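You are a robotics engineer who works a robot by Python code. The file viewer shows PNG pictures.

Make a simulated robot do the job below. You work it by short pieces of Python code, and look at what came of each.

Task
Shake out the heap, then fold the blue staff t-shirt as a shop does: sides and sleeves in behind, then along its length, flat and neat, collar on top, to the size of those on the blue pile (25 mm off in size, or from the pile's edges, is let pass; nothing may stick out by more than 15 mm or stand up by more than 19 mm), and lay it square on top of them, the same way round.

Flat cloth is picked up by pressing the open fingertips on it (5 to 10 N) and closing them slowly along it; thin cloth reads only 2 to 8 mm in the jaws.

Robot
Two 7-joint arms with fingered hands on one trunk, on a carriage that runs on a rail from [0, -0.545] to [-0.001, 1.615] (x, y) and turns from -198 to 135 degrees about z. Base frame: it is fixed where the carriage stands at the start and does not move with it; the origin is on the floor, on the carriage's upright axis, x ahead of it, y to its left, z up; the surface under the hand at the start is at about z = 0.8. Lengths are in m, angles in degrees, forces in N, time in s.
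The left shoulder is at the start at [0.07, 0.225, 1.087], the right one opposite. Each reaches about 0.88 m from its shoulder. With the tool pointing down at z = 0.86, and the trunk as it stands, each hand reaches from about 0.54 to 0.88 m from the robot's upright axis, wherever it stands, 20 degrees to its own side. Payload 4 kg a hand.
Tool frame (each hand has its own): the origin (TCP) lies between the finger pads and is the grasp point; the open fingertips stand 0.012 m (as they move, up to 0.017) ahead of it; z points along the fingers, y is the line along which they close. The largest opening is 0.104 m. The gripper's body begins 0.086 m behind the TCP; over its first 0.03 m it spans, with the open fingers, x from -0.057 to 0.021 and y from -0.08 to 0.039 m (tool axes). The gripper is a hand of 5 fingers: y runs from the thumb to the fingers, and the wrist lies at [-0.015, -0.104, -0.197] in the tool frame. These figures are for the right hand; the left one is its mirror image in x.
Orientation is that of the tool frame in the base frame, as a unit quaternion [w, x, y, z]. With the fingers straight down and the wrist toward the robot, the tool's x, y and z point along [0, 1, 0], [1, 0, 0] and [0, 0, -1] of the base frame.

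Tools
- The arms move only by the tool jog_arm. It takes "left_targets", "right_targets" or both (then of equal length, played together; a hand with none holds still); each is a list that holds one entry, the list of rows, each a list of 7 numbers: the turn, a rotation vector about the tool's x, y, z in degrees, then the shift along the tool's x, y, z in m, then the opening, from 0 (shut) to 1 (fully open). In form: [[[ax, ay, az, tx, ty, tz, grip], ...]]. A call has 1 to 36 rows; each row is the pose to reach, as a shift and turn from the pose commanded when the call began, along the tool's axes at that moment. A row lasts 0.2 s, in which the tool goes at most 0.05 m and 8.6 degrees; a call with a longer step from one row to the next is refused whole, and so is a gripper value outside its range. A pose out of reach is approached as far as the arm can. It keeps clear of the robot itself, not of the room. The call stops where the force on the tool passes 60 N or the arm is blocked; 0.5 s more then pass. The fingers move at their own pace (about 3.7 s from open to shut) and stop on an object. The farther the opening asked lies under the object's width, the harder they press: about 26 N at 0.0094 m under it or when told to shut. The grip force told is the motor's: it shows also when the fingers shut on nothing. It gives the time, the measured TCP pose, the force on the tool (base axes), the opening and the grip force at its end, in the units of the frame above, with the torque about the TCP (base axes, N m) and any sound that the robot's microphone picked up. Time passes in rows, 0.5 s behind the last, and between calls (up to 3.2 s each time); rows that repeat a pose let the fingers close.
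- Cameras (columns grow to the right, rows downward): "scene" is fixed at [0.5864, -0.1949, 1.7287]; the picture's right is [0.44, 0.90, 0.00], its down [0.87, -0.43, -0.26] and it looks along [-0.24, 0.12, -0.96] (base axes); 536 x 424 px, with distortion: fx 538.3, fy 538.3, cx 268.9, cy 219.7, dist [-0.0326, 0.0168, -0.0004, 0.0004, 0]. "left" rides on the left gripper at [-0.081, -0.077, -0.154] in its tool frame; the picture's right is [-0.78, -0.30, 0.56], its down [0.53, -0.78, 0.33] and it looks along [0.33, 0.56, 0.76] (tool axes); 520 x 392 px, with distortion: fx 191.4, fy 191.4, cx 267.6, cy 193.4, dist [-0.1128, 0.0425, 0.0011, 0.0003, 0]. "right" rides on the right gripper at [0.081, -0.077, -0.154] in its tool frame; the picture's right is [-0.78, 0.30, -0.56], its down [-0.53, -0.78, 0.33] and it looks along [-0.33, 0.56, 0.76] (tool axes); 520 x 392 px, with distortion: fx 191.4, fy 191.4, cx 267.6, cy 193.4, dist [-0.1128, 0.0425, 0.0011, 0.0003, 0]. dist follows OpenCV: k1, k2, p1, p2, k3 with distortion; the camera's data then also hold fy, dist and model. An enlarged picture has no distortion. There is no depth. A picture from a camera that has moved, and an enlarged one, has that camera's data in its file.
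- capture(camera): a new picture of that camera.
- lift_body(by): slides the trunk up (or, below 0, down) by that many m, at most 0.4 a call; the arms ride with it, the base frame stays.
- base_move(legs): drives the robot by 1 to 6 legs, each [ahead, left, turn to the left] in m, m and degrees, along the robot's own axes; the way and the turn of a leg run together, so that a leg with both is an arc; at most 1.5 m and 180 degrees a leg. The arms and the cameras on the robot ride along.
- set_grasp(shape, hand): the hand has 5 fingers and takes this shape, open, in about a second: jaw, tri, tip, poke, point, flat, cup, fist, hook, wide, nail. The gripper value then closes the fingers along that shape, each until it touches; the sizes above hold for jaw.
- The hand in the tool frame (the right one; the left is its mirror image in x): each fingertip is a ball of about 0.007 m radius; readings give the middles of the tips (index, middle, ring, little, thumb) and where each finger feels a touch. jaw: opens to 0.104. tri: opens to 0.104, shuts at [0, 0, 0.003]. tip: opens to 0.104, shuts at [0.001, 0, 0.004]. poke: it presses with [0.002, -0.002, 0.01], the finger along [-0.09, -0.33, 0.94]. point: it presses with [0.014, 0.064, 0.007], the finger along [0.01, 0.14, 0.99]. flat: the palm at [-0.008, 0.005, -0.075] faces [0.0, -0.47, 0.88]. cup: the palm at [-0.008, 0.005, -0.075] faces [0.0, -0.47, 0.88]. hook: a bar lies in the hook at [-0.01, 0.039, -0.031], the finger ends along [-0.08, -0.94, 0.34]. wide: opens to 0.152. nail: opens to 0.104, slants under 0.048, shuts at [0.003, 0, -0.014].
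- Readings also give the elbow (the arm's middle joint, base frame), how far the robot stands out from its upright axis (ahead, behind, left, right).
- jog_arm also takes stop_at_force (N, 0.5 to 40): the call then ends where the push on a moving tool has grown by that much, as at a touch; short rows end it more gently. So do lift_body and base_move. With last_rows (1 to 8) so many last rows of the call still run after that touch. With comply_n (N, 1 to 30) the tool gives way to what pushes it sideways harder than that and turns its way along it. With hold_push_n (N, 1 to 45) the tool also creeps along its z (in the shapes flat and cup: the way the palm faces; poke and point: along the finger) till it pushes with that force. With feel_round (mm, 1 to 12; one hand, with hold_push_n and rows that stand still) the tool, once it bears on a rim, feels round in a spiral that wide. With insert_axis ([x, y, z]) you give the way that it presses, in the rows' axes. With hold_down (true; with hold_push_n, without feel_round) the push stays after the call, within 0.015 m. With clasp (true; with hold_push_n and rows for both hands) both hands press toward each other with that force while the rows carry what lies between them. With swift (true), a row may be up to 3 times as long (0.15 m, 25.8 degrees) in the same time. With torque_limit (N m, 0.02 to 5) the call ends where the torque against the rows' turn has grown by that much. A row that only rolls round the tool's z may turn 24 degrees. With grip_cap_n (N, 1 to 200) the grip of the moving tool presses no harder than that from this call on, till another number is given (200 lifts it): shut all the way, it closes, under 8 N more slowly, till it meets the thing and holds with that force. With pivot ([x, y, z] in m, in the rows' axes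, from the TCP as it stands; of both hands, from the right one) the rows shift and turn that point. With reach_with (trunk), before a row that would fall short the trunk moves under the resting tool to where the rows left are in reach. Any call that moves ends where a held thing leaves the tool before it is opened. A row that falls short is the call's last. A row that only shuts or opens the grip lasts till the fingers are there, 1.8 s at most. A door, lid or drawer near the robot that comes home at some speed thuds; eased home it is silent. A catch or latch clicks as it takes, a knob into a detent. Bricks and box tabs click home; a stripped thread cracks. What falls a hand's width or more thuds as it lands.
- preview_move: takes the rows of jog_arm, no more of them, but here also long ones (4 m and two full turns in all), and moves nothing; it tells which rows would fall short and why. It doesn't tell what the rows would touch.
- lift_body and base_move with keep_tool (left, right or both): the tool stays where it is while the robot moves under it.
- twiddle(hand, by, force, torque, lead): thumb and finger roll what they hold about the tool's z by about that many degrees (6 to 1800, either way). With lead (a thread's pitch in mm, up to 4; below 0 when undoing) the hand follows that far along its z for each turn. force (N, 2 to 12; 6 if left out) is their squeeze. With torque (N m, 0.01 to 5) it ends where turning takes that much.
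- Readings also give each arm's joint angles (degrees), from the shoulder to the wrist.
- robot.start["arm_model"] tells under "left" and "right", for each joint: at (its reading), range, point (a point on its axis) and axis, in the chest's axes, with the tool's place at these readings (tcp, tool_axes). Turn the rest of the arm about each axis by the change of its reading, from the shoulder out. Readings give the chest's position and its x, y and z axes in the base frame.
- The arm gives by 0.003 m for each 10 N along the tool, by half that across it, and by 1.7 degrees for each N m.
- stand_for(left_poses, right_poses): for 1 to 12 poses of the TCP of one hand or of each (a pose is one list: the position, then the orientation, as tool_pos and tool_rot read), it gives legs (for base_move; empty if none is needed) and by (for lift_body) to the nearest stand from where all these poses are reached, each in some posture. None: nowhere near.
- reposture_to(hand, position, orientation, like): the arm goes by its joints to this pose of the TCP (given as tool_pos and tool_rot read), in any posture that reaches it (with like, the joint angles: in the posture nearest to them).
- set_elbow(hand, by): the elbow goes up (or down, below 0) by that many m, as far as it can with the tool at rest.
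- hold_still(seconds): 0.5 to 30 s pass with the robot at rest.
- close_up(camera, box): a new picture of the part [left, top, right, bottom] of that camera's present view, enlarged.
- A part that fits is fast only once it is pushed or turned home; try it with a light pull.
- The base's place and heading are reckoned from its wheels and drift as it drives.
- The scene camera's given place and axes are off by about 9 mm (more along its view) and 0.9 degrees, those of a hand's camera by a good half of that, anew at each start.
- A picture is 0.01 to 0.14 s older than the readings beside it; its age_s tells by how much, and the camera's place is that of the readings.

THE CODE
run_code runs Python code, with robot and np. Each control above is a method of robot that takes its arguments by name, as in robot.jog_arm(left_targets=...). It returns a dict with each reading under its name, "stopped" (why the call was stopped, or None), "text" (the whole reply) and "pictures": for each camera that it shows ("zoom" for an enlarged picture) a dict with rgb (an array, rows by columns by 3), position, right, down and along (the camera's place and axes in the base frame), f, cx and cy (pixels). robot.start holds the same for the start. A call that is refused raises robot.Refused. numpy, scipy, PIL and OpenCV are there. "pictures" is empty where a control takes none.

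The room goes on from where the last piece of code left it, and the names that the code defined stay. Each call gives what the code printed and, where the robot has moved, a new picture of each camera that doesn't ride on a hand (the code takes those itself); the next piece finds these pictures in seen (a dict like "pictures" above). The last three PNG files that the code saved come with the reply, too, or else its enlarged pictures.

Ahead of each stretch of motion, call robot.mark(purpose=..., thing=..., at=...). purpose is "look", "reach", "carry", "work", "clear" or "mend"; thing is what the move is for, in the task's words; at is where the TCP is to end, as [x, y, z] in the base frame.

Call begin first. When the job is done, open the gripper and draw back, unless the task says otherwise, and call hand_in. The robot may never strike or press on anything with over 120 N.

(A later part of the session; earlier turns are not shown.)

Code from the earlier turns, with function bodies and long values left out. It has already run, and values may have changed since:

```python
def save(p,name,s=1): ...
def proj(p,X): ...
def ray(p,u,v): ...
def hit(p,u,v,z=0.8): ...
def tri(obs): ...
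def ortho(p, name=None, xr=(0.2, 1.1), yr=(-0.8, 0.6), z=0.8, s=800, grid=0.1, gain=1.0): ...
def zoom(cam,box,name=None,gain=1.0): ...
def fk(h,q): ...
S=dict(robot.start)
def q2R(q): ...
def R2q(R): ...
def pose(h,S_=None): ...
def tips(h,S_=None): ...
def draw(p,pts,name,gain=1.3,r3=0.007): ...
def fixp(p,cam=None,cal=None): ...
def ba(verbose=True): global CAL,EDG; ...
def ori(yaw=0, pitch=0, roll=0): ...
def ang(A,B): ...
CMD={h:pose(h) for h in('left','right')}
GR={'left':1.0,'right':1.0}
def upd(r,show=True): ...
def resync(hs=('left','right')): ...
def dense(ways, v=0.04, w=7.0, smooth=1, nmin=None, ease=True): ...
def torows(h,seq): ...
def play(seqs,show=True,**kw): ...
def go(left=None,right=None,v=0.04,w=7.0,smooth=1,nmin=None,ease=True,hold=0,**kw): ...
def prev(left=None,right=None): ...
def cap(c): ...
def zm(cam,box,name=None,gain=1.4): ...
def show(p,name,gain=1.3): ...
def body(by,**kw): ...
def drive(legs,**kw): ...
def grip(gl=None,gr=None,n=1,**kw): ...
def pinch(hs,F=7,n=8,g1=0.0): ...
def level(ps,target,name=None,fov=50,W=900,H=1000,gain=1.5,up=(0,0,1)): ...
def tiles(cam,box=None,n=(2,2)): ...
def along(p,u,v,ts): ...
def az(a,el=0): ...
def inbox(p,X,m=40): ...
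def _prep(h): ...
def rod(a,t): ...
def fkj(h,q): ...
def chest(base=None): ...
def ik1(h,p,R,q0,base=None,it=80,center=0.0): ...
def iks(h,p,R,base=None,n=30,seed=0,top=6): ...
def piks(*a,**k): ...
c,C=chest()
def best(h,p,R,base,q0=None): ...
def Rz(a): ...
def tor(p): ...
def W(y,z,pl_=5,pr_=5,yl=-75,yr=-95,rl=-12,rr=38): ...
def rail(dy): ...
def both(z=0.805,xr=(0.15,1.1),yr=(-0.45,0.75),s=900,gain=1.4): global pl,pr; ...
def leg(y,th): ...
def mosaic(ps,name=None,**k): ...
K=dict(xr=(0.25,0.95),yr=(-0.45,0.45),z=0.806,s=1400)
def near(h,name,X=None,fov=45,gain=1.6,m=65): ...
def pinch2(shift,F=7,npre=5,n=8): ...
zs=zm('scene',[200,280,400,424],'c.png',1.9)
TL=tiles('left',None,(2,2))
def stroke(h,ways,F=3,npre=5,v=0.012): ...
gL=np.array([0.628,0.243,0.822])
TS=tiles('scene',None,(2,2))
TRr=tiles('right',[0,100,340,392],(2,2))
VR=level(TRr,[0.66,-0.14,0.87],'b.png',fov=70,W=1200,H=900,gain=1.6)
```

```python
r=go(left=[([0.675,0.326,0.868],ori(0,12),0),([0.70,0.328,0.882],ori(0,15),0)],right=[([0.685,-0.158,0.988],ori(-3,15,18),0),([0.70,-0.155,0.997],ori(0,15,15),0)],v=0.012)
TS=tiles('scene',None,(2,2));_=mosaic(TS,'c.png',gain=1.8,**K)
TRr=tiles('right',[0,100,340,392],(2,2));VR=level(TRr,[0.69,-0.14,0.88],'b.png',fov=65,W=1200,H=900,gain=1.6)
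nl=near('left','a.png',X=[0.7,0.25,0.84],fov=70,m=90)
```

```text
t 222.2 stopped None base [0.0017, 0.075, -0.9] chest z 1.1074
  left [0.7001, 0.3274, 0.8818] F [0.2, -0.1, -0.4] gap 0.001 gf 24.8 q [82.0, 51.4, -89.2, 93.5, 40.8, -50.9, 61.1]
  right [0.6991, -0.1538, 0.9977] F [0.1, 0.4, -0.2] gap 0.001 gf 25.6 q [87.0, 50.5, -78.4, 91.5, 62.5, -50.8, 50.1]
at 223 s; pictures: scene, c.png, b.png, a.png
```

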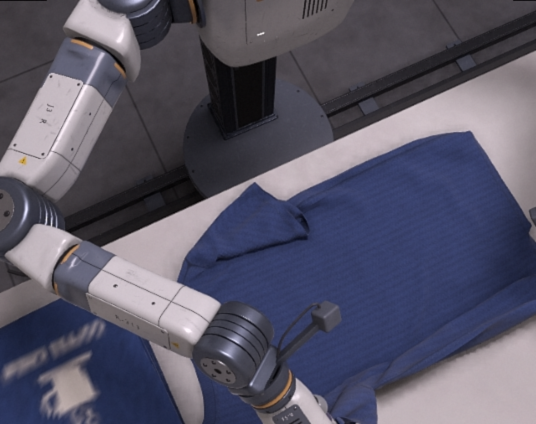

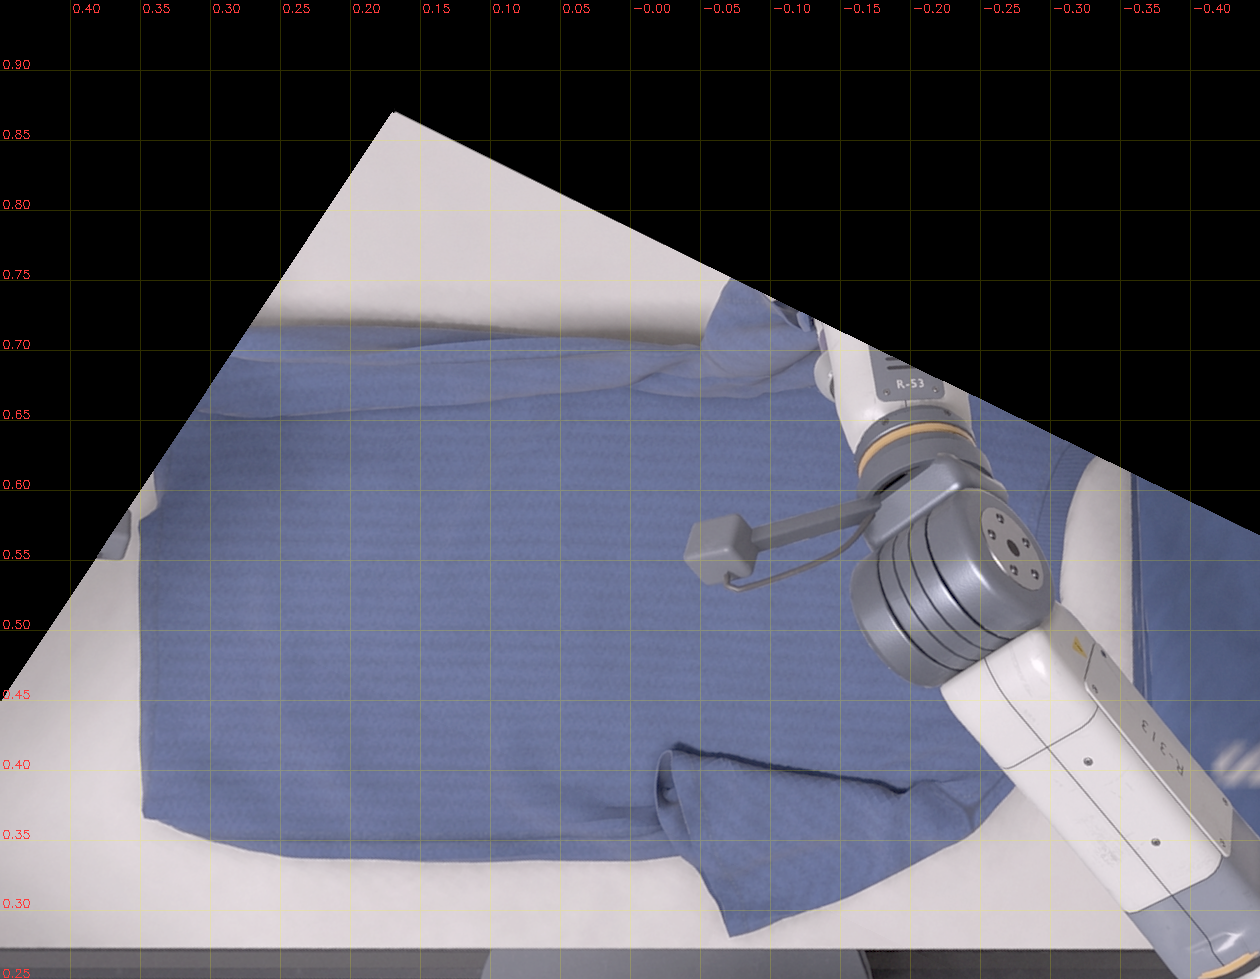

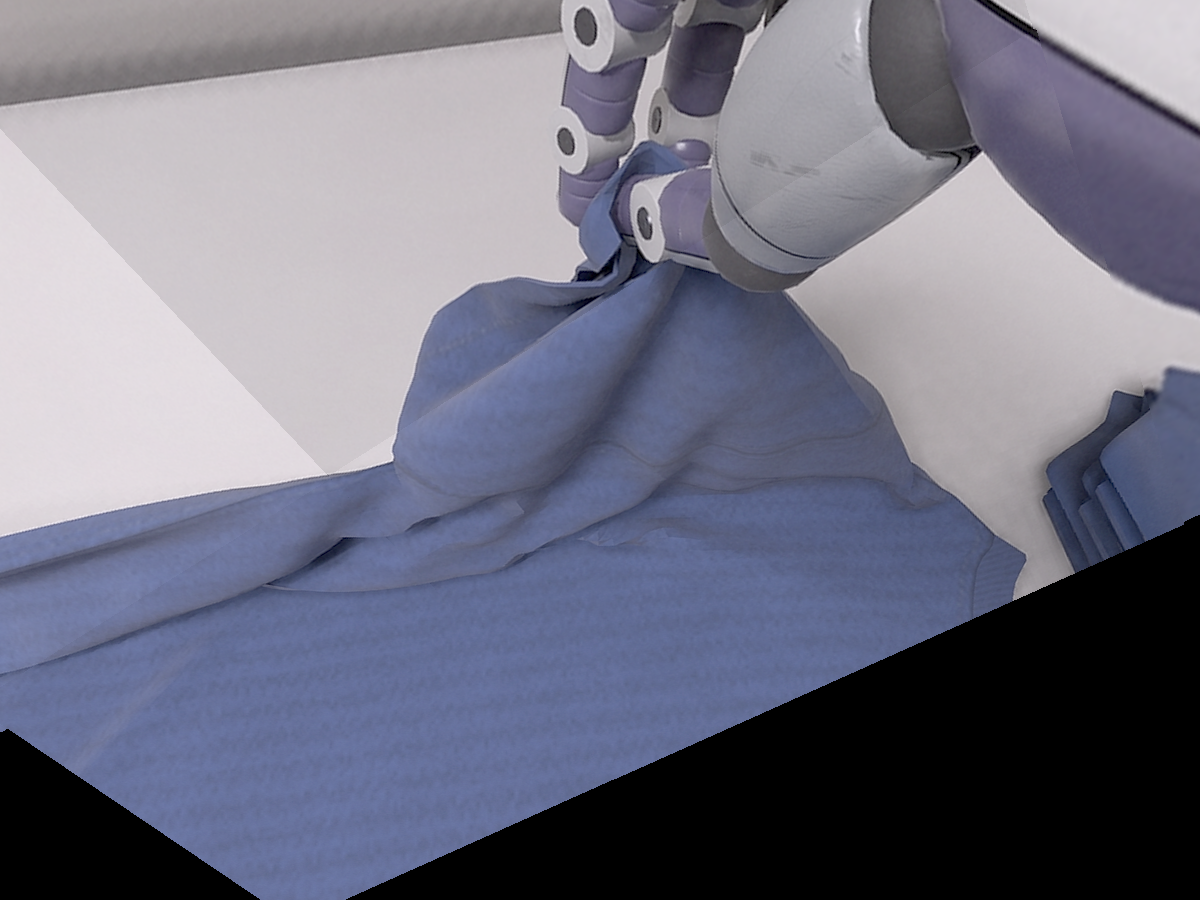

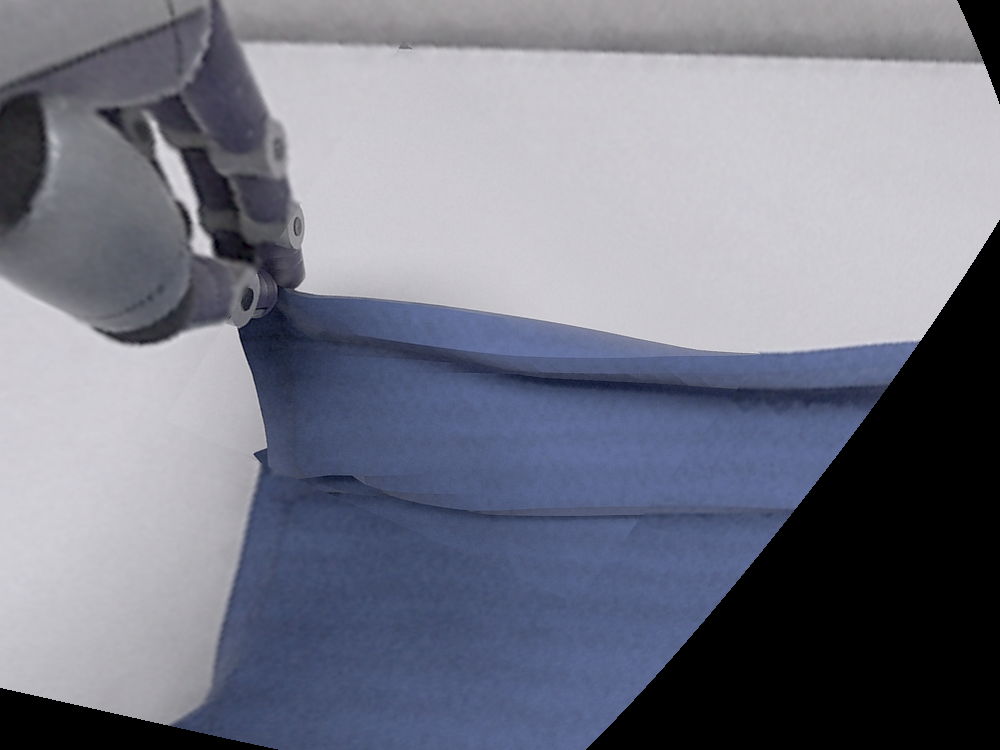

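```python
zs=zm('scene',[320,340,430,424],'c.png',1.9)
def ms(x,y,p=None,z=0.806): 
    p=p or TS[0]; u,v=proj(p,np.array([x,y,z])); return (p,u,v)
print('armpit',tri([(VR,395,463),ms(0.703,-0.051)]))
print('belly',tri([(VR,265,585),ms(0.674,0.0)]))
zq=zm('right',inbox(TRr[0],[0.70,-0.22,0.86],45)); V2=level([TRr[0],zq],[0.70,-0.22,0.86],'b.png',fov=30,W=1100,H=850,gain=1.8)
print([X.round(3) for X in along(VR,885,415,[0.3,0.32,0.34,0.36,0.38])])
print(hit(VR,915,465,0.81),hit(VR,1025,556,0.806))
```

```text
armpit (array([ 0.69145289, -0.06541527,  0.89770745]), [np.float64(0.00043477172884881125), np.float64(0.0004347717288487975)])
belly (array([ 0.66427924, -0.01229776,  0.87625475]), [np.float64(0.004212091043580127), np.float64(0.004212091043579963)])
[array([ 0.683, -0.253,  0.884]), array([ 0.689, -0.261,  0.867]), array([ 0.696, -0.27 ,  0.85 ]), array([ 0.702, -0.279,  0.833]), array([ 0.708, -0.288,  0.816])]
[ 0.68198099 -0.2966699   0.81      ] [ 0.6295208  -0.33402951  0.806     ]
at 223 s; pictures: c.png, b.png
```

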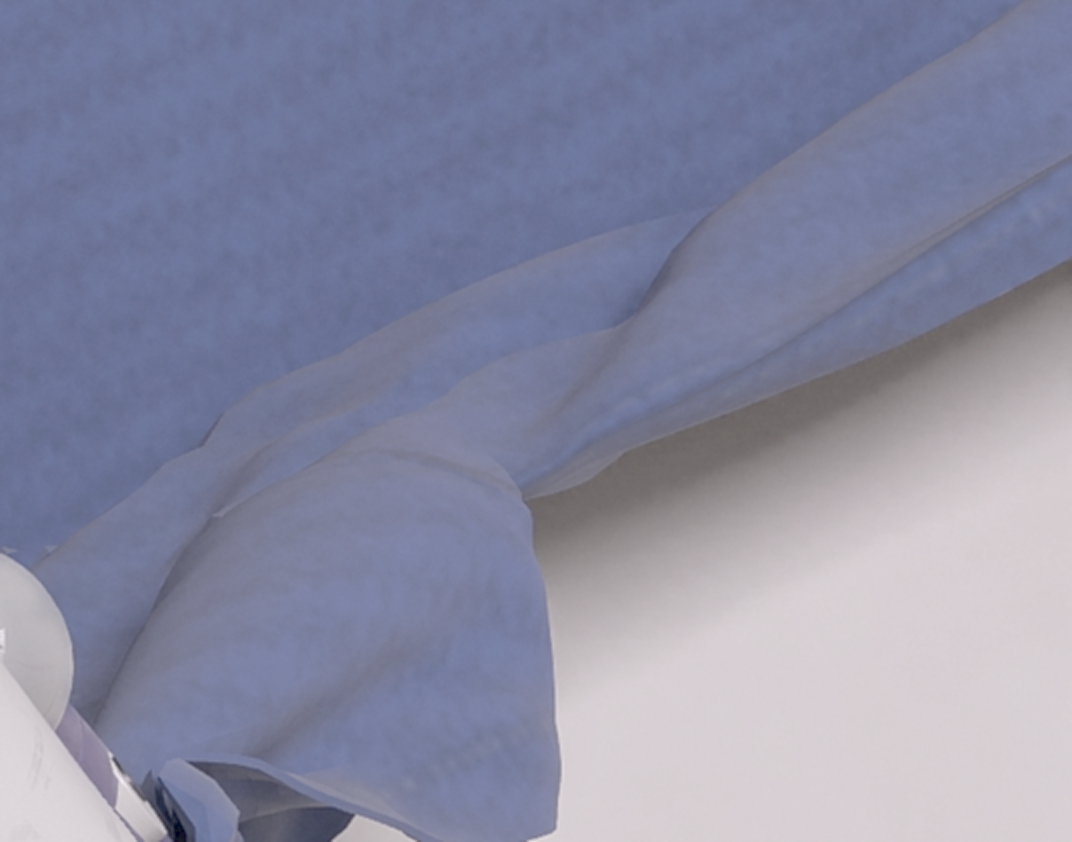

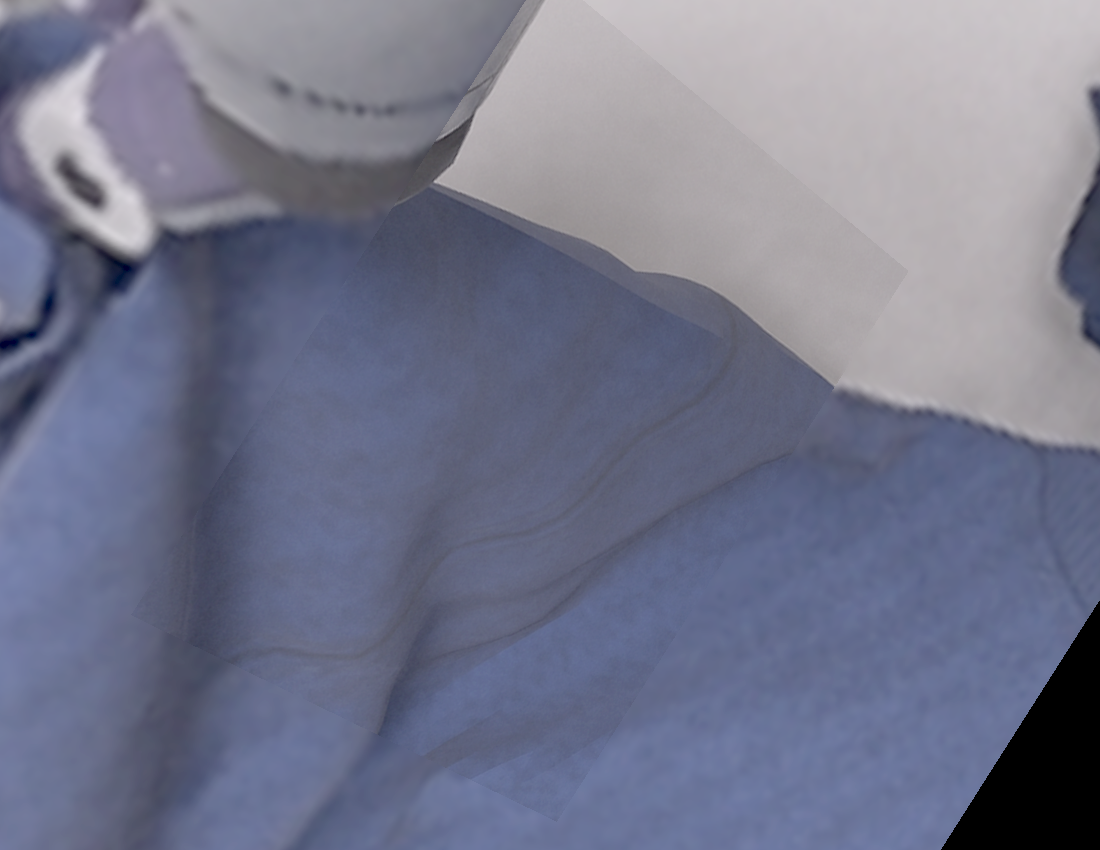

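```python
robot.mark(purpose='work',thing='blue staff t-shirt (fold the far side and sleeve in)',at=[0.53,-0.152,0.84])
Lw=[([0.68,0.328,0.872],ori(0,15),0),([0.657,0.328,0.855],ori(0,15),0),([0.642,0.328,0.832],ori(0,15),0)]
Rw=[([0.635,-0.154,0.962],ori(0,22,13),0),([0.575,-0.153,0.905],ori(0,30,11),0),([0.532,-0.152,0.843],ori(0,35,10),0)]
prev(left=Lw,right=Rw)
r=go(left=Lw,right=Rw,v=0.02); print(S['right_elbow'])
TS=tiles('scene',None,(2,2));_=mosaic(TS,'c.png',gain=1.8,**K)
TRr=tiles('right',[0,100,340,392],(2,2));VR=level(TRr,[0.62,-0.12,0.82],'b.png',fov=65,W=1200,H=700,gain=1.6)
nl=near('left','a.png',X=[0.66,0.25,0.82],fov=70,m=90)
```

```text
every row is in reach
left fingertips at the last pose, as now bent (base frame): [[0.651, 0.323, 0.83], [0.65, 0.339, 0.83], [0.644, 0.356, 0.832], [0.642, 0.371, 0.844], [0.642, 0.33, 0.832]]
right fingertips at the last pose, as now bent (base frame): [[0.538, -0.138, 0.846], [0.54, -0.163, 0.843], [0.538, -0.178, 0.84], [0.533, -0.195, 0.85], [0.533, -0.15, 0.846]]
t 225.7 stopped None base [0.0017, 0.075, -0.9] chest z 1.1074
  left [0.6423, 0.3277, 0.8318] F [0.3, 0.2, 0.2] gap 0.001 gf 25.6 q [75.7, 57.3, -91.1, 104.8, 29.4, -51.7, 71.7]
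  right [0.5313, -0.1513, 0.8433] F [0.4, 0.0, 0.3] gap 0.001 gf 25.7 q [49.2, 68.7, -79.8, 129.1, -16.5, -51.3, 100.6]
[0.172, -0.466, 1.018]
at 226 s; pictures: scene, c.png, b.png, a.png
```

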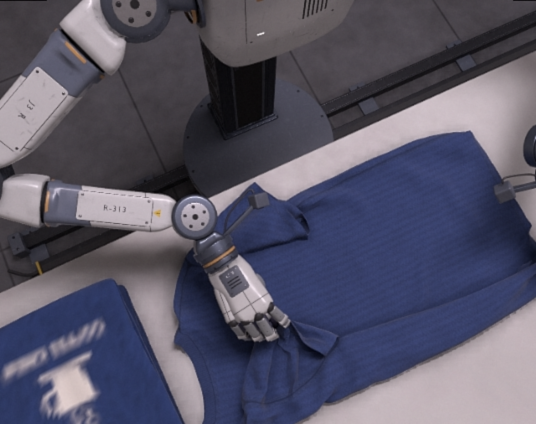

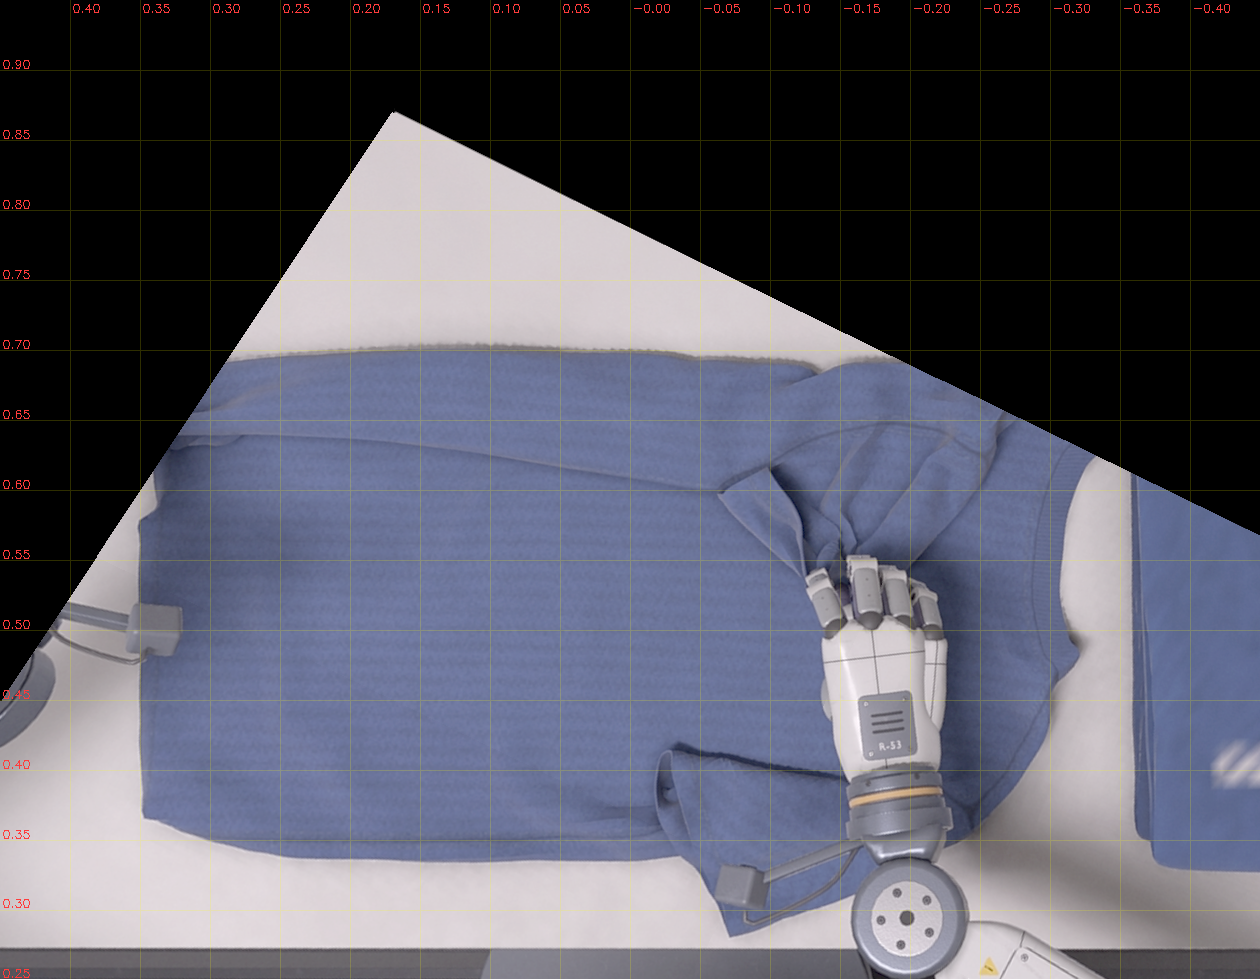

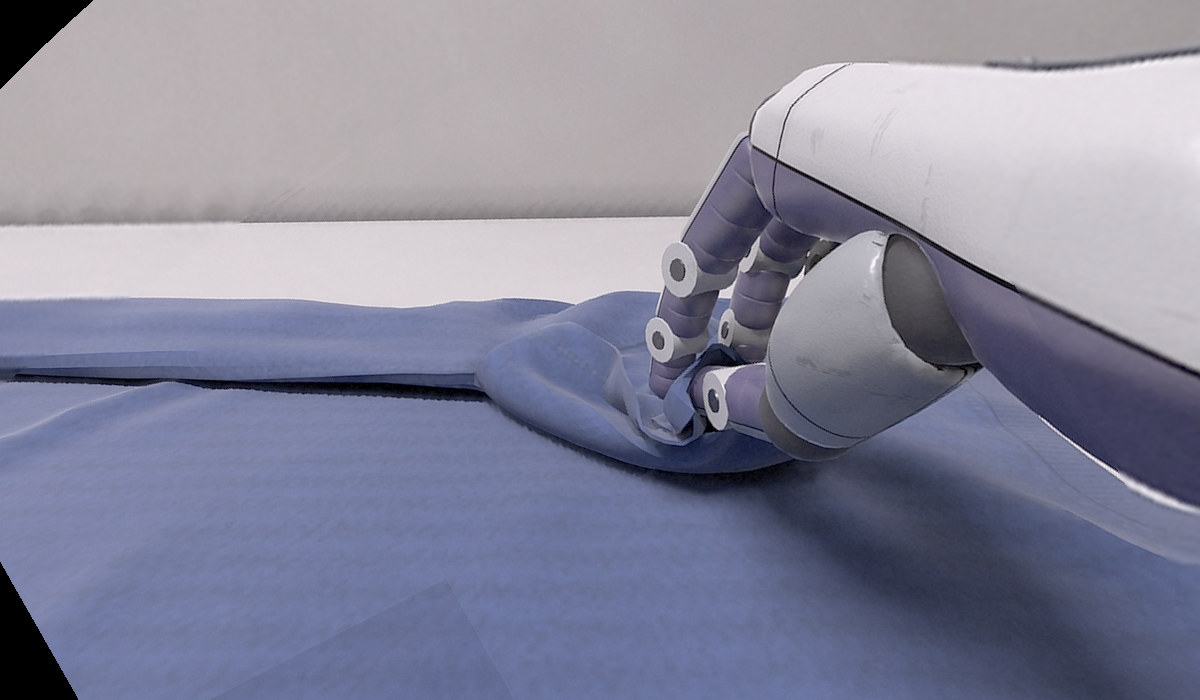

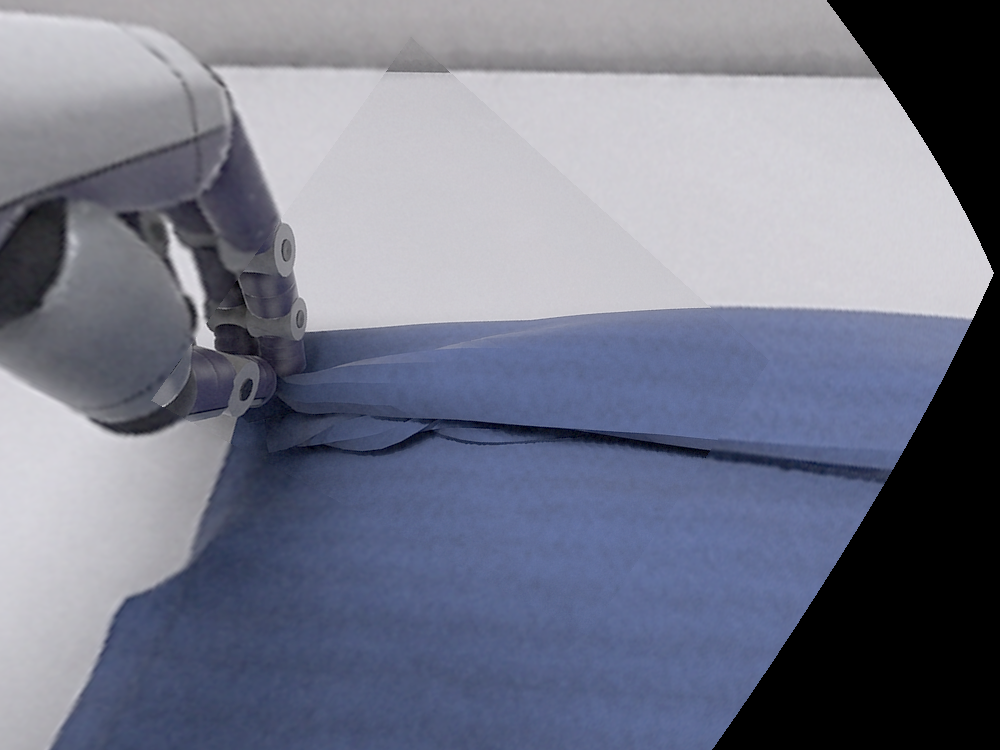

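```python
print(pose('left'),pose('right'))
ps=cap('scene')
zm('scene',[0,0,536,424],'a.png')
```

```text
(array([0.6423, 0.3277, 0.8318]), array([[ 3.71962060e-04,  9.65407528e-01,  2.60745404e-01],
       [ 9.99996000e-01,  3.71962060e-04, -2.80371402e-03],
       [-2.80371402e-03,  2.60745404e-01, -9.65403529e-01]])) (array([ 0.5313, -0.1513,  0.8433]), array([[-0.10094527,  0.81957462,  0.56401019],
       [ 0.98397869, -0.00149305,  0.17827987],
       [ 0.14695575,  0.57297052, -0.80629324]]))
at 226 s; pictures: a.png
```

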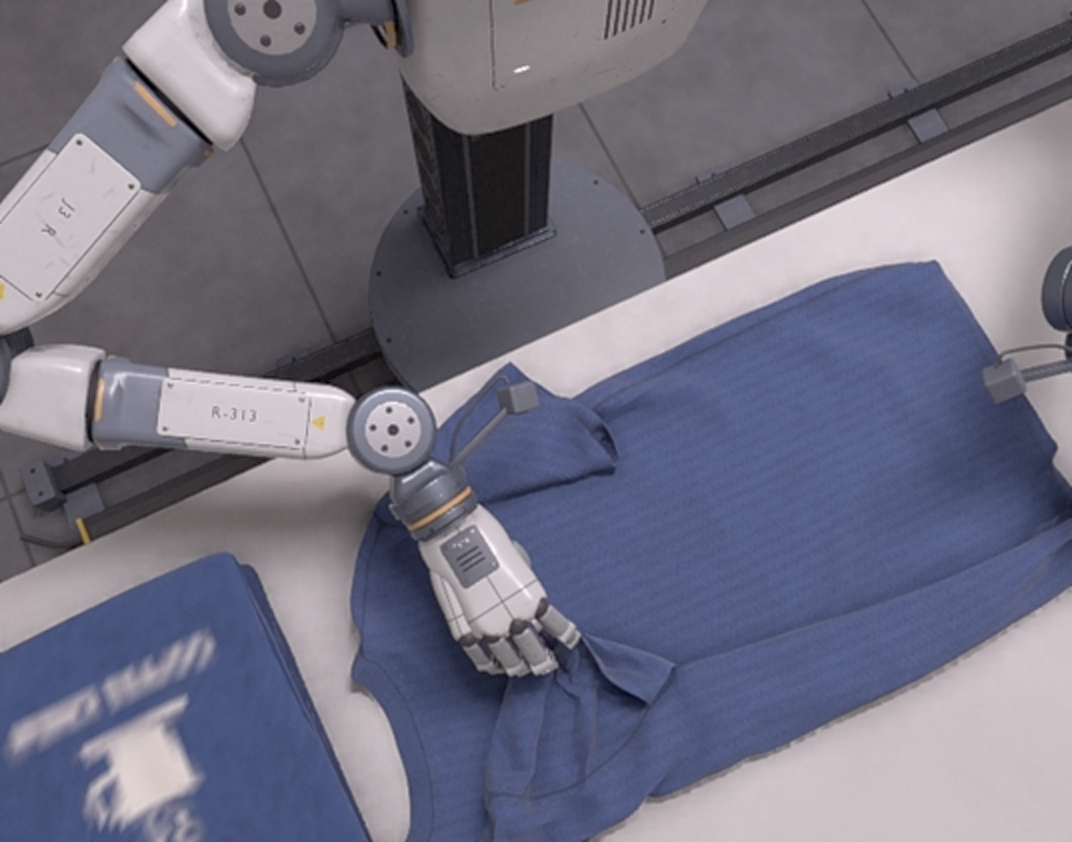

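```python
pl=cap('left'); pr=cap('right')
show(pl,'l.png',1.5); show(pr,'r.png',1.5)
ps=tiles('scene',[100,100,536,424],(3,2))
mosaic(ps,'m.png',**K)
print(S['text'] if 'text' in S else S.keys())
```

```text
clock: 225.7
left_tool_pos: [0.6423, 0.3277, 0.8318]
left_tool_rot: [0.094, 0.701, 0.701, 0.092]
left_force: [0.3, 0.2, 0.2]
left_torque: [-0.01, 0.02, -0.03]
left_finger_gap: 0.001
left_grasp_force: 25.6
left_shape: jaw
left_fingertips: [[-0.0049, 0.0094, 0.0039], [0.0108, 0.0074, 0.0039], [0.0278, 0.0024, 0.0006], [0.0425, 0.0042, -0.012], [0.0018, 0.0002, 0.0003]]
left_joint angles: [75.7, 57.3, -91.1, 104.8, 29.4, -51.7, 71.7]
left_elbow: [0.27, 0.568, 1.058]
right_tool_pos: [0.5313, -0.1513, 0.8433]
right_tool_rot: [0.151, 0.653, 0.69, 0.272]
right_force: [0.4, 0.0, 0.3]
right_torque: [0.02, 0.06, 0.02]
right_finger_gap: 0.001
right_grasp_force: 25.7
right_shape: jaw
right_fingertips: [[0.0135, 0.0069, 0.0043], [-0.0121, 0.0073, 0.0025], [-0.0272, 0.0023, 0.0007], [-0.0418, 0.0052, -0.0119], [0.0016, 0.0016, -0.0012]]
right_joint angles: [49.2, 68.7, -79.8, 129.1, -16.5, -51.3, 100.6]
right_elbow: [0.172, -0.466, 1.018]
left joints allow a turn about the tool's z of: [30.0, -130.0]
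right joints allow a turn about the tool's z of: [100.0, -310.0]
trunk travel left (down, up): [-0.602, 0.338]
robot x, y, heading: [0.0017, 0.075, -0.9]
stands out: [0.68, 0.23, 1.76, 0.84]
chest position: [-0.0003, 0.0712, 1.1074]
chest axes: [[0.9999, -0.0134, 0.0], [0.0134, 0.9999, 0.0], [0.0, 0.0, 1.0]]
at 226 s; pictures: l.png, r.png, m.png
```

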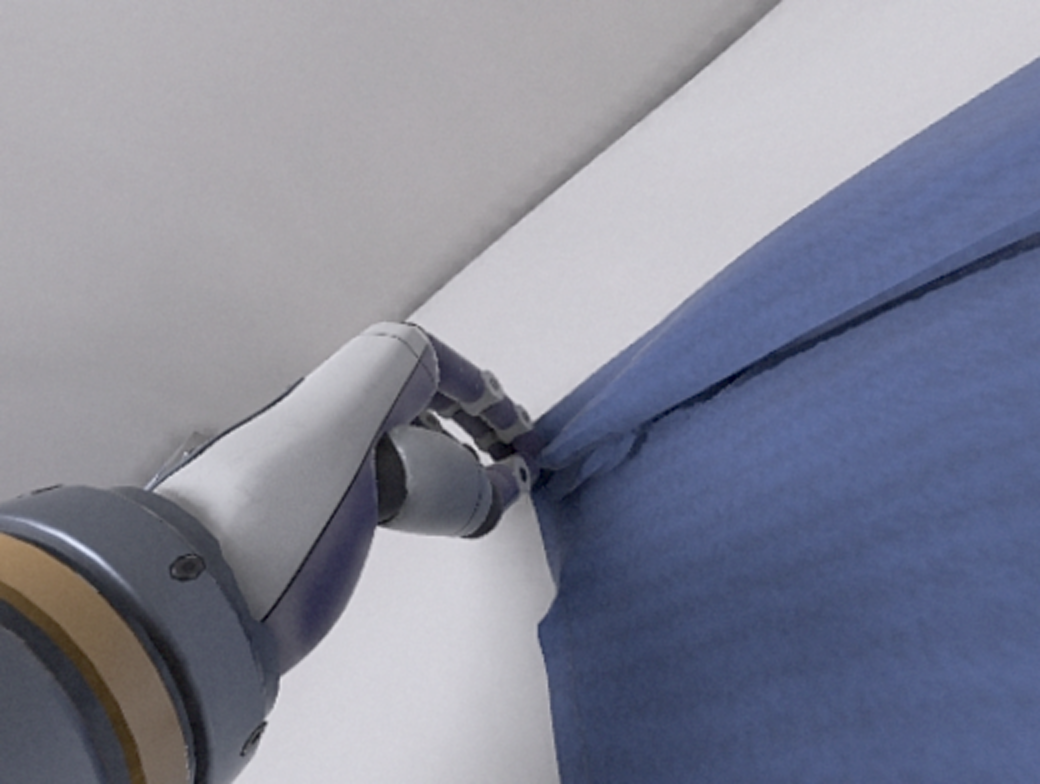

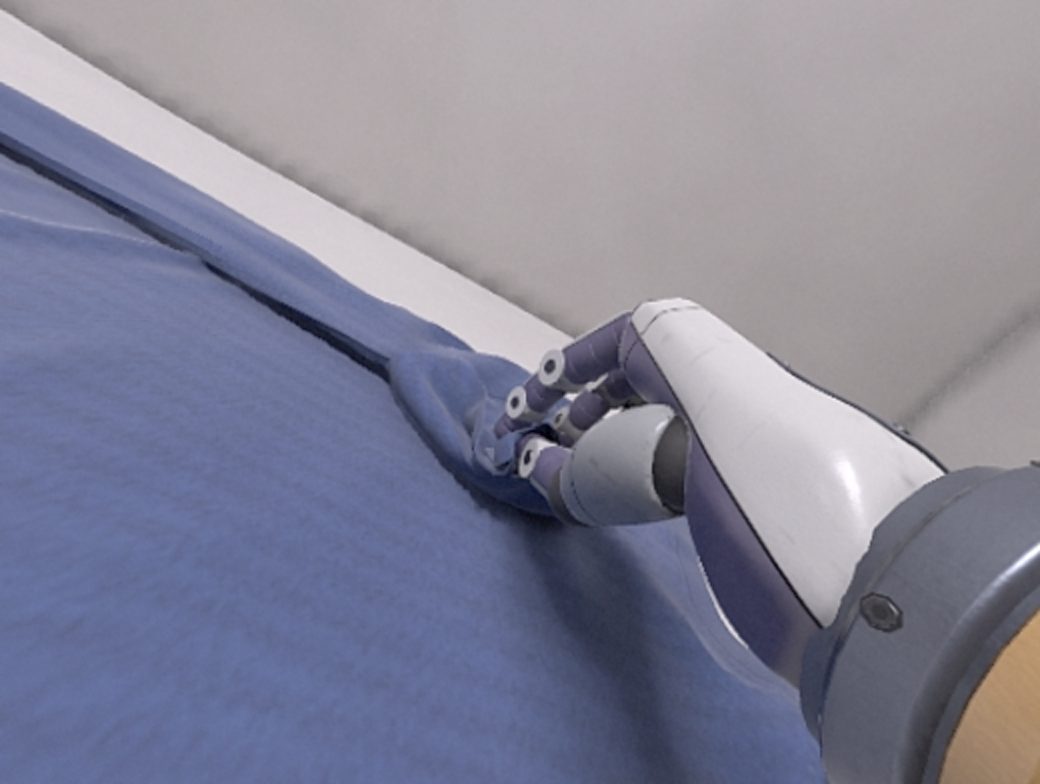

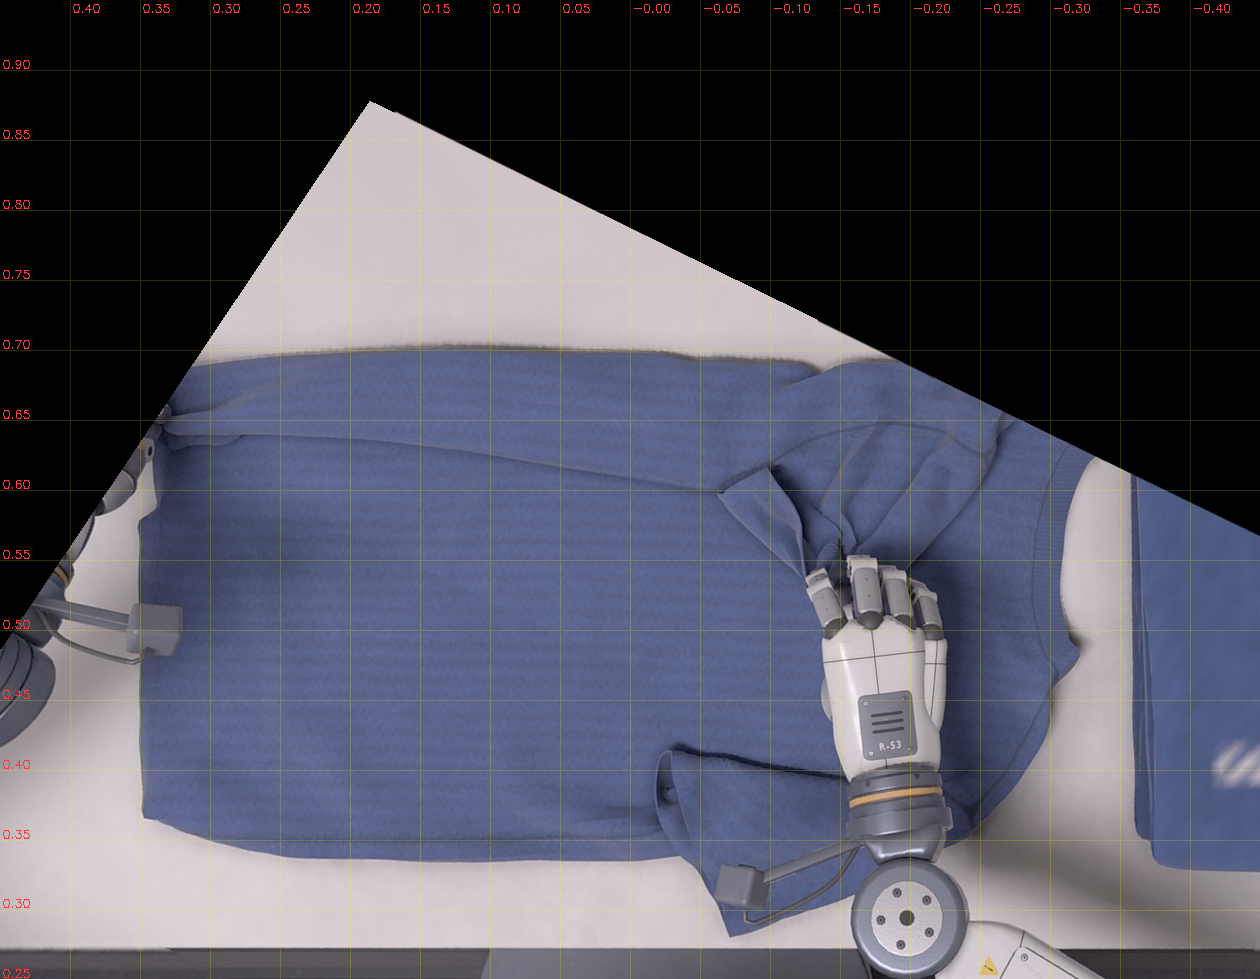

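```python
robot.mark(purpose='work',thing='far side and sleeve of the t-shirt',at=[0.518,-0.150,0.836])
r=go(left=[(np.array([0.634,0.330,0.827]),ori(0,15),0)],right=[(np.array([0.518,-0.150,0.836]),ori(0,33,10),0)],v=0.006)
robot.mark(purpose='clear',thing='far side and sleeve of the t-shirt',at=[0.50,-0.150,0.90])
r=grip(gl=.35,gr=.35,n=3)
print(r['stopped'],S['left_finger_gap'],S['right_finger_gap'])
r=go(left=[(np.array([0.630,0.332,0.85]),ori(0,15),.35),(np.array([0.60,0.335,0.90]),ori(0,10),.35)],right=[(np.array([0.510,-0.150,0.86]),ori(0,30,10),.35),(np.array([0.48,-0.15,0.91]),ori(0,20,10),.35)],v=0.025)
print(r['stopped'],pose('left')[0],pose('right')[0])
pl=cap('left'); pr=cap('right')
show(pl,'l.png',1.5); show(pr,'r.png',1.5)
ps=tiles('scene',[100,100,536,424],(3,2))
mosaic(ps,'m.png',**K)
```

```text
t 226.7 stopped None base [0.0017, 0.0751, -0.9] chest z 1.1074
  left [0.634, 0.3297, 0.8268] F [0.5, 0.0, 0.1] gap 0.001 gf 26.1 q [74.8, 58.4, -91.1, 106.2, 28.1, -51.7, 72.6]
  right [0.5174, -0.1488, 0.8362] F [0.4, 0.0, 0.4] gap 0.001 gf 26.2 q [48.3, 69.3, -80.2, 130.8, -15.7, -52.5, 100.1]
t 228.3 stopped None base [0.0017, 0.075, -0.9] chest z 1.1074
  left [0.6341, 0.3299, 0.8267] F [0.4, 0.3, -0.1] gap 0.0367 gf 0.0 q [74.8, 58.4, -91.1, 106.2, 28.2, -51.8, 72.6]
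  right [0.5177, -0.1489, 0.8363] F [0.2, 0.1, 0.2] gap 0.0372 gf 0.1 q [48.3, 69.3, -80.2, 130.8, -15.7, -52.5, 100.1]
None 0.0367 0.0372
t 230.2 stopped None base [0.0017, 0.0751, -0.9] chest z 1.107
  left [0.5992, 0.3353, 0.8998] F [0.3, 0.2, -0.2] gap 0.0367 gf 0.1 q [83.4, 63.2, -87.6, 113.7, 45.4, -61.3, 62.9]
  right [0.4791, -0.1492, 0.9103] F [0.1, 0.4, 0.0] gap 0.0372 gf 0.0 q [65.9, 75.4, -77.0, 141.1, 24.8, -59.4, 82.7]
None [0.5992 0.3353 0.8998] [ 0.4791 -0.1492  0.9103]
at 230 s; pictures: scene, l.png, r.png, m.png
```

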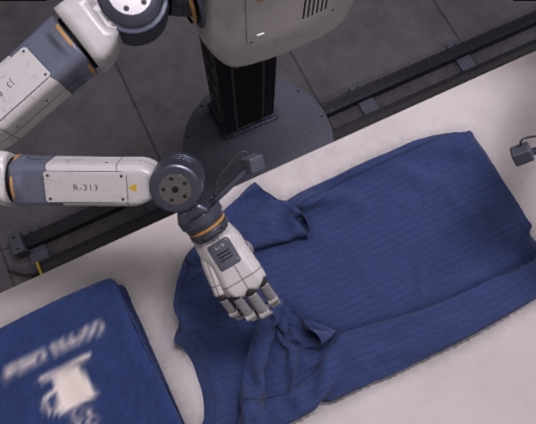

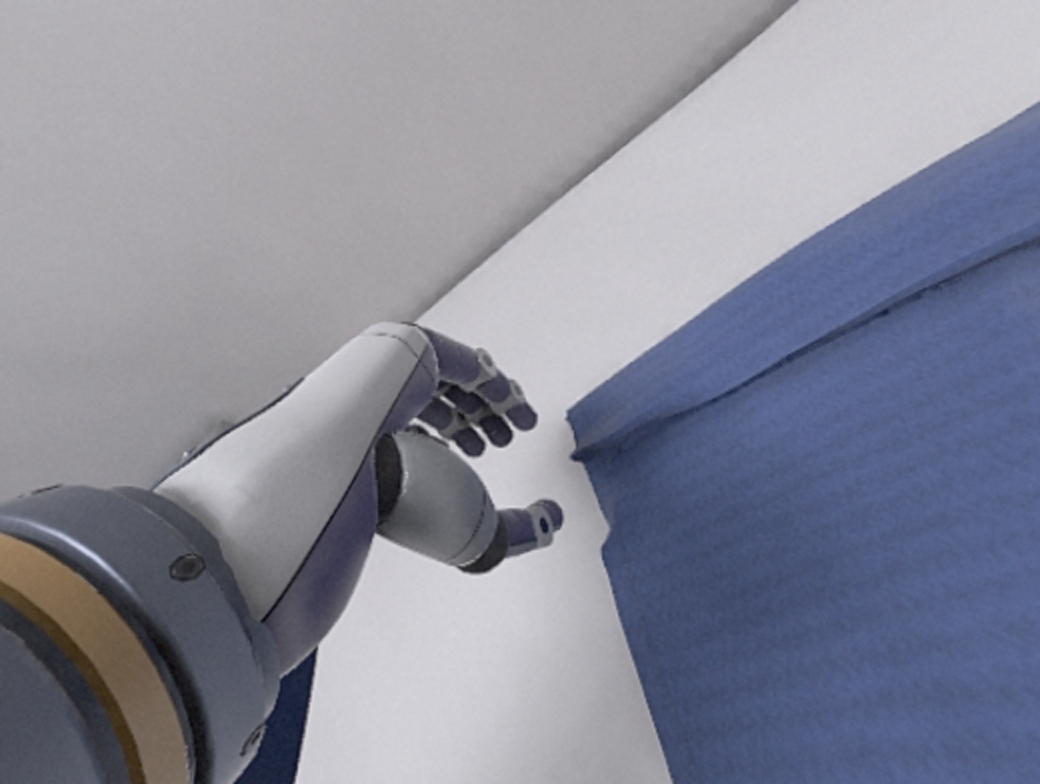

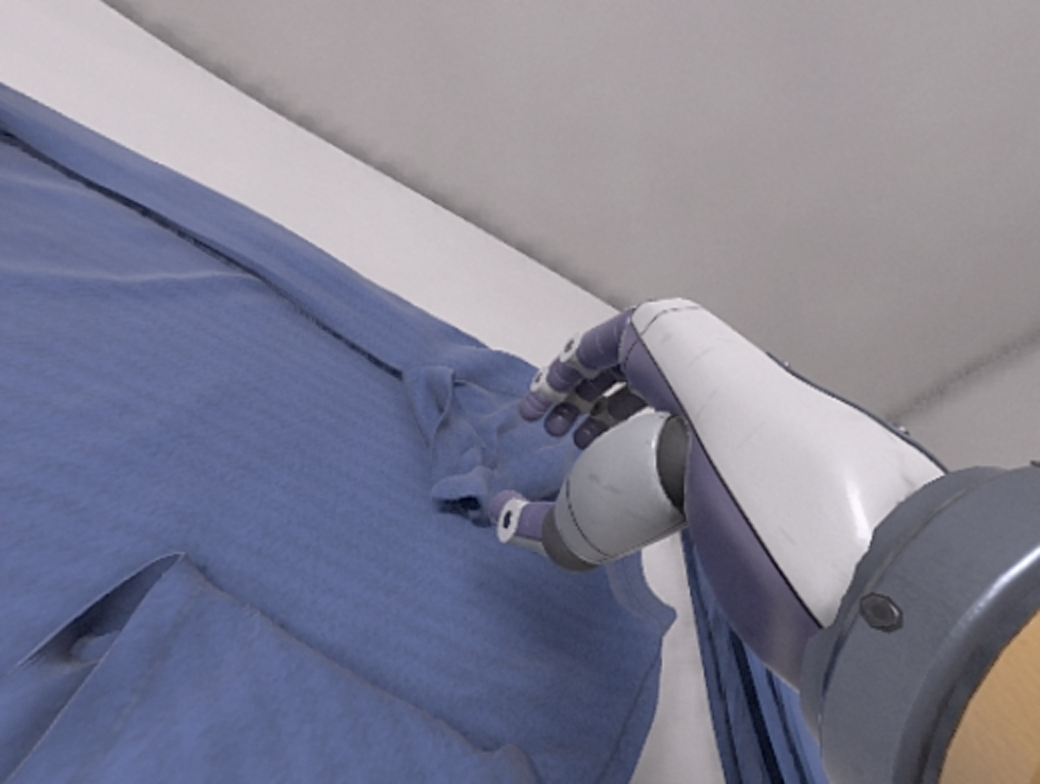

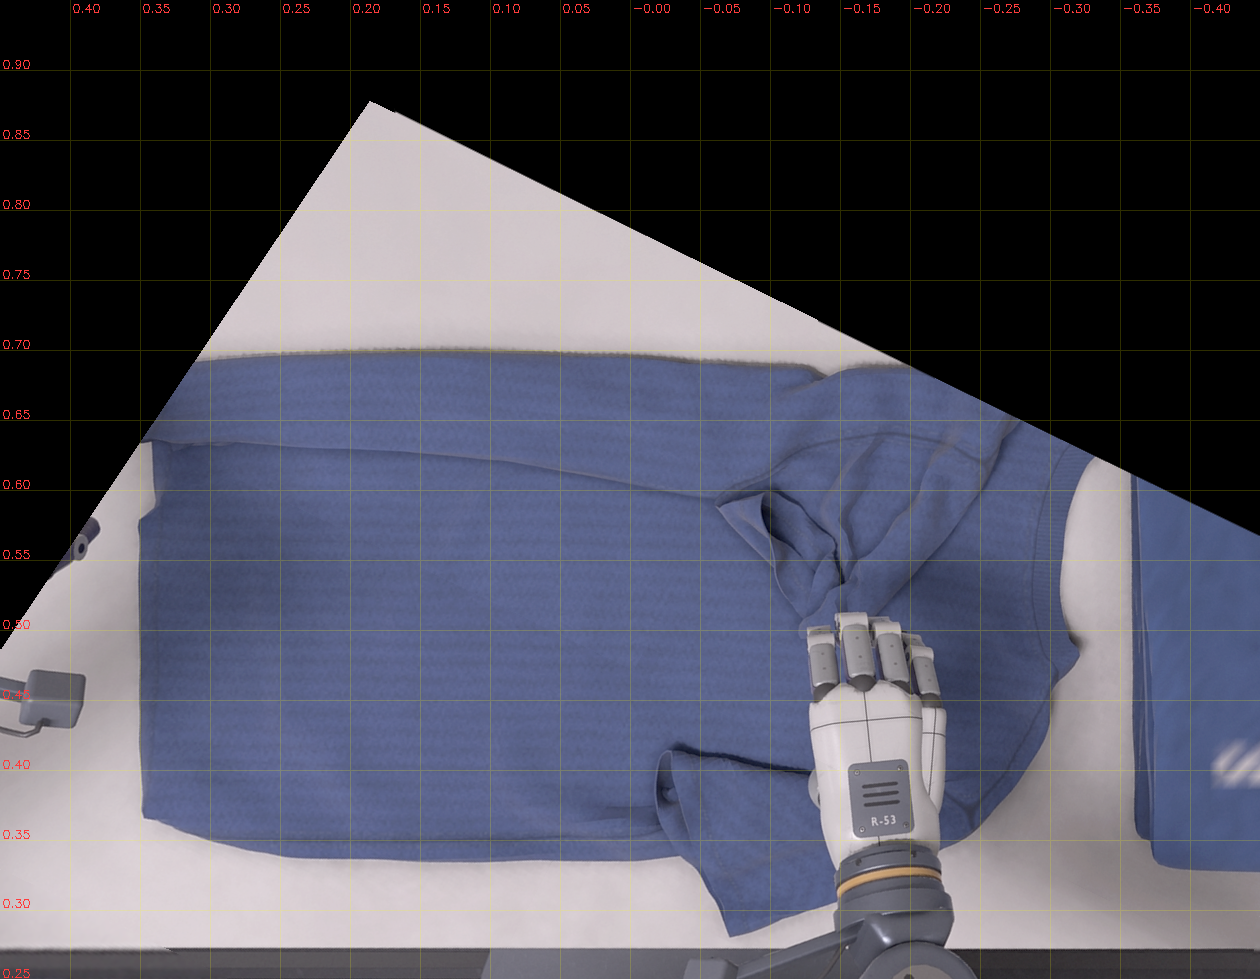

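```python
X=np.array([0.56,-0.13,0.815])
a=near('right','a.png',X,fov=45,m=70)
b=near('left','b.png',X,fov=24,m=40)
ps=cap('scene'); c=zm('scene',inbox(ps,X,75)); c2=level([ps,c],X,'c.png',fov=14,W=1000,H=1000,up=(1,0,0))
```

```text
Traceback (most recent call last):
  File "code89", line 4, in <module>
    b=near('left','b.png',X,fov=24,m=40)
  File "code69", line 8, in near
    p=cap(h); X=np.array(X if X is not None else CMD[h][0]); zq=zm(h,inbox(p,X,m)); return level([p,zq],X,name,fov=fov,W=1000,H=750,gain=gain)
                                                                ~~^^^^^^^^^^^^^^^^
  File "code9", line 70, in zm
    return fixp(zoom(cam,box,name,gain),cam)
                ~~~~^^^^^^^^^^^^^^^^^^^
  File "code3", line 3, in zoom
    r=robot.close_up(camera=cam,box=list(map(int,box))); p=r['pictures']['zoom']
Refused: 102365 is not a number from 0 to 520
at 230 s; pictures: a.png
```

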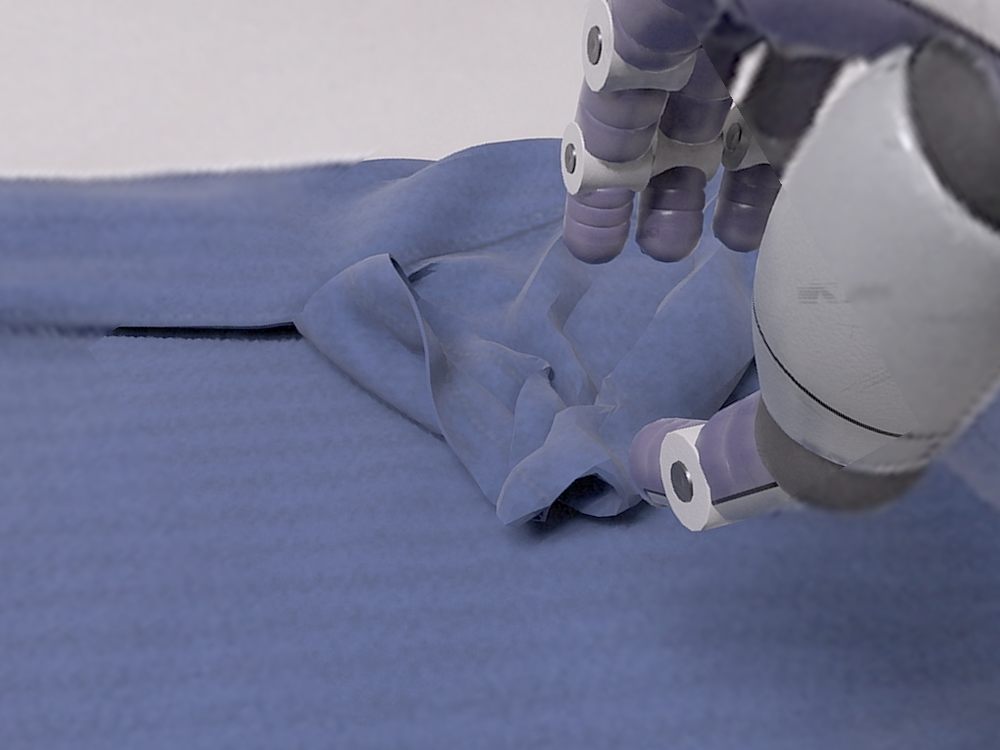

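```python
ps=cap('scene'); c=zm('scene',inbox(ps,X,75)); c2=level([ps,c],X,'c.png',fov=14,W=1000,H=1000,up=(1,0,0))
```

```text
at 230 s; pictures: c.png
```

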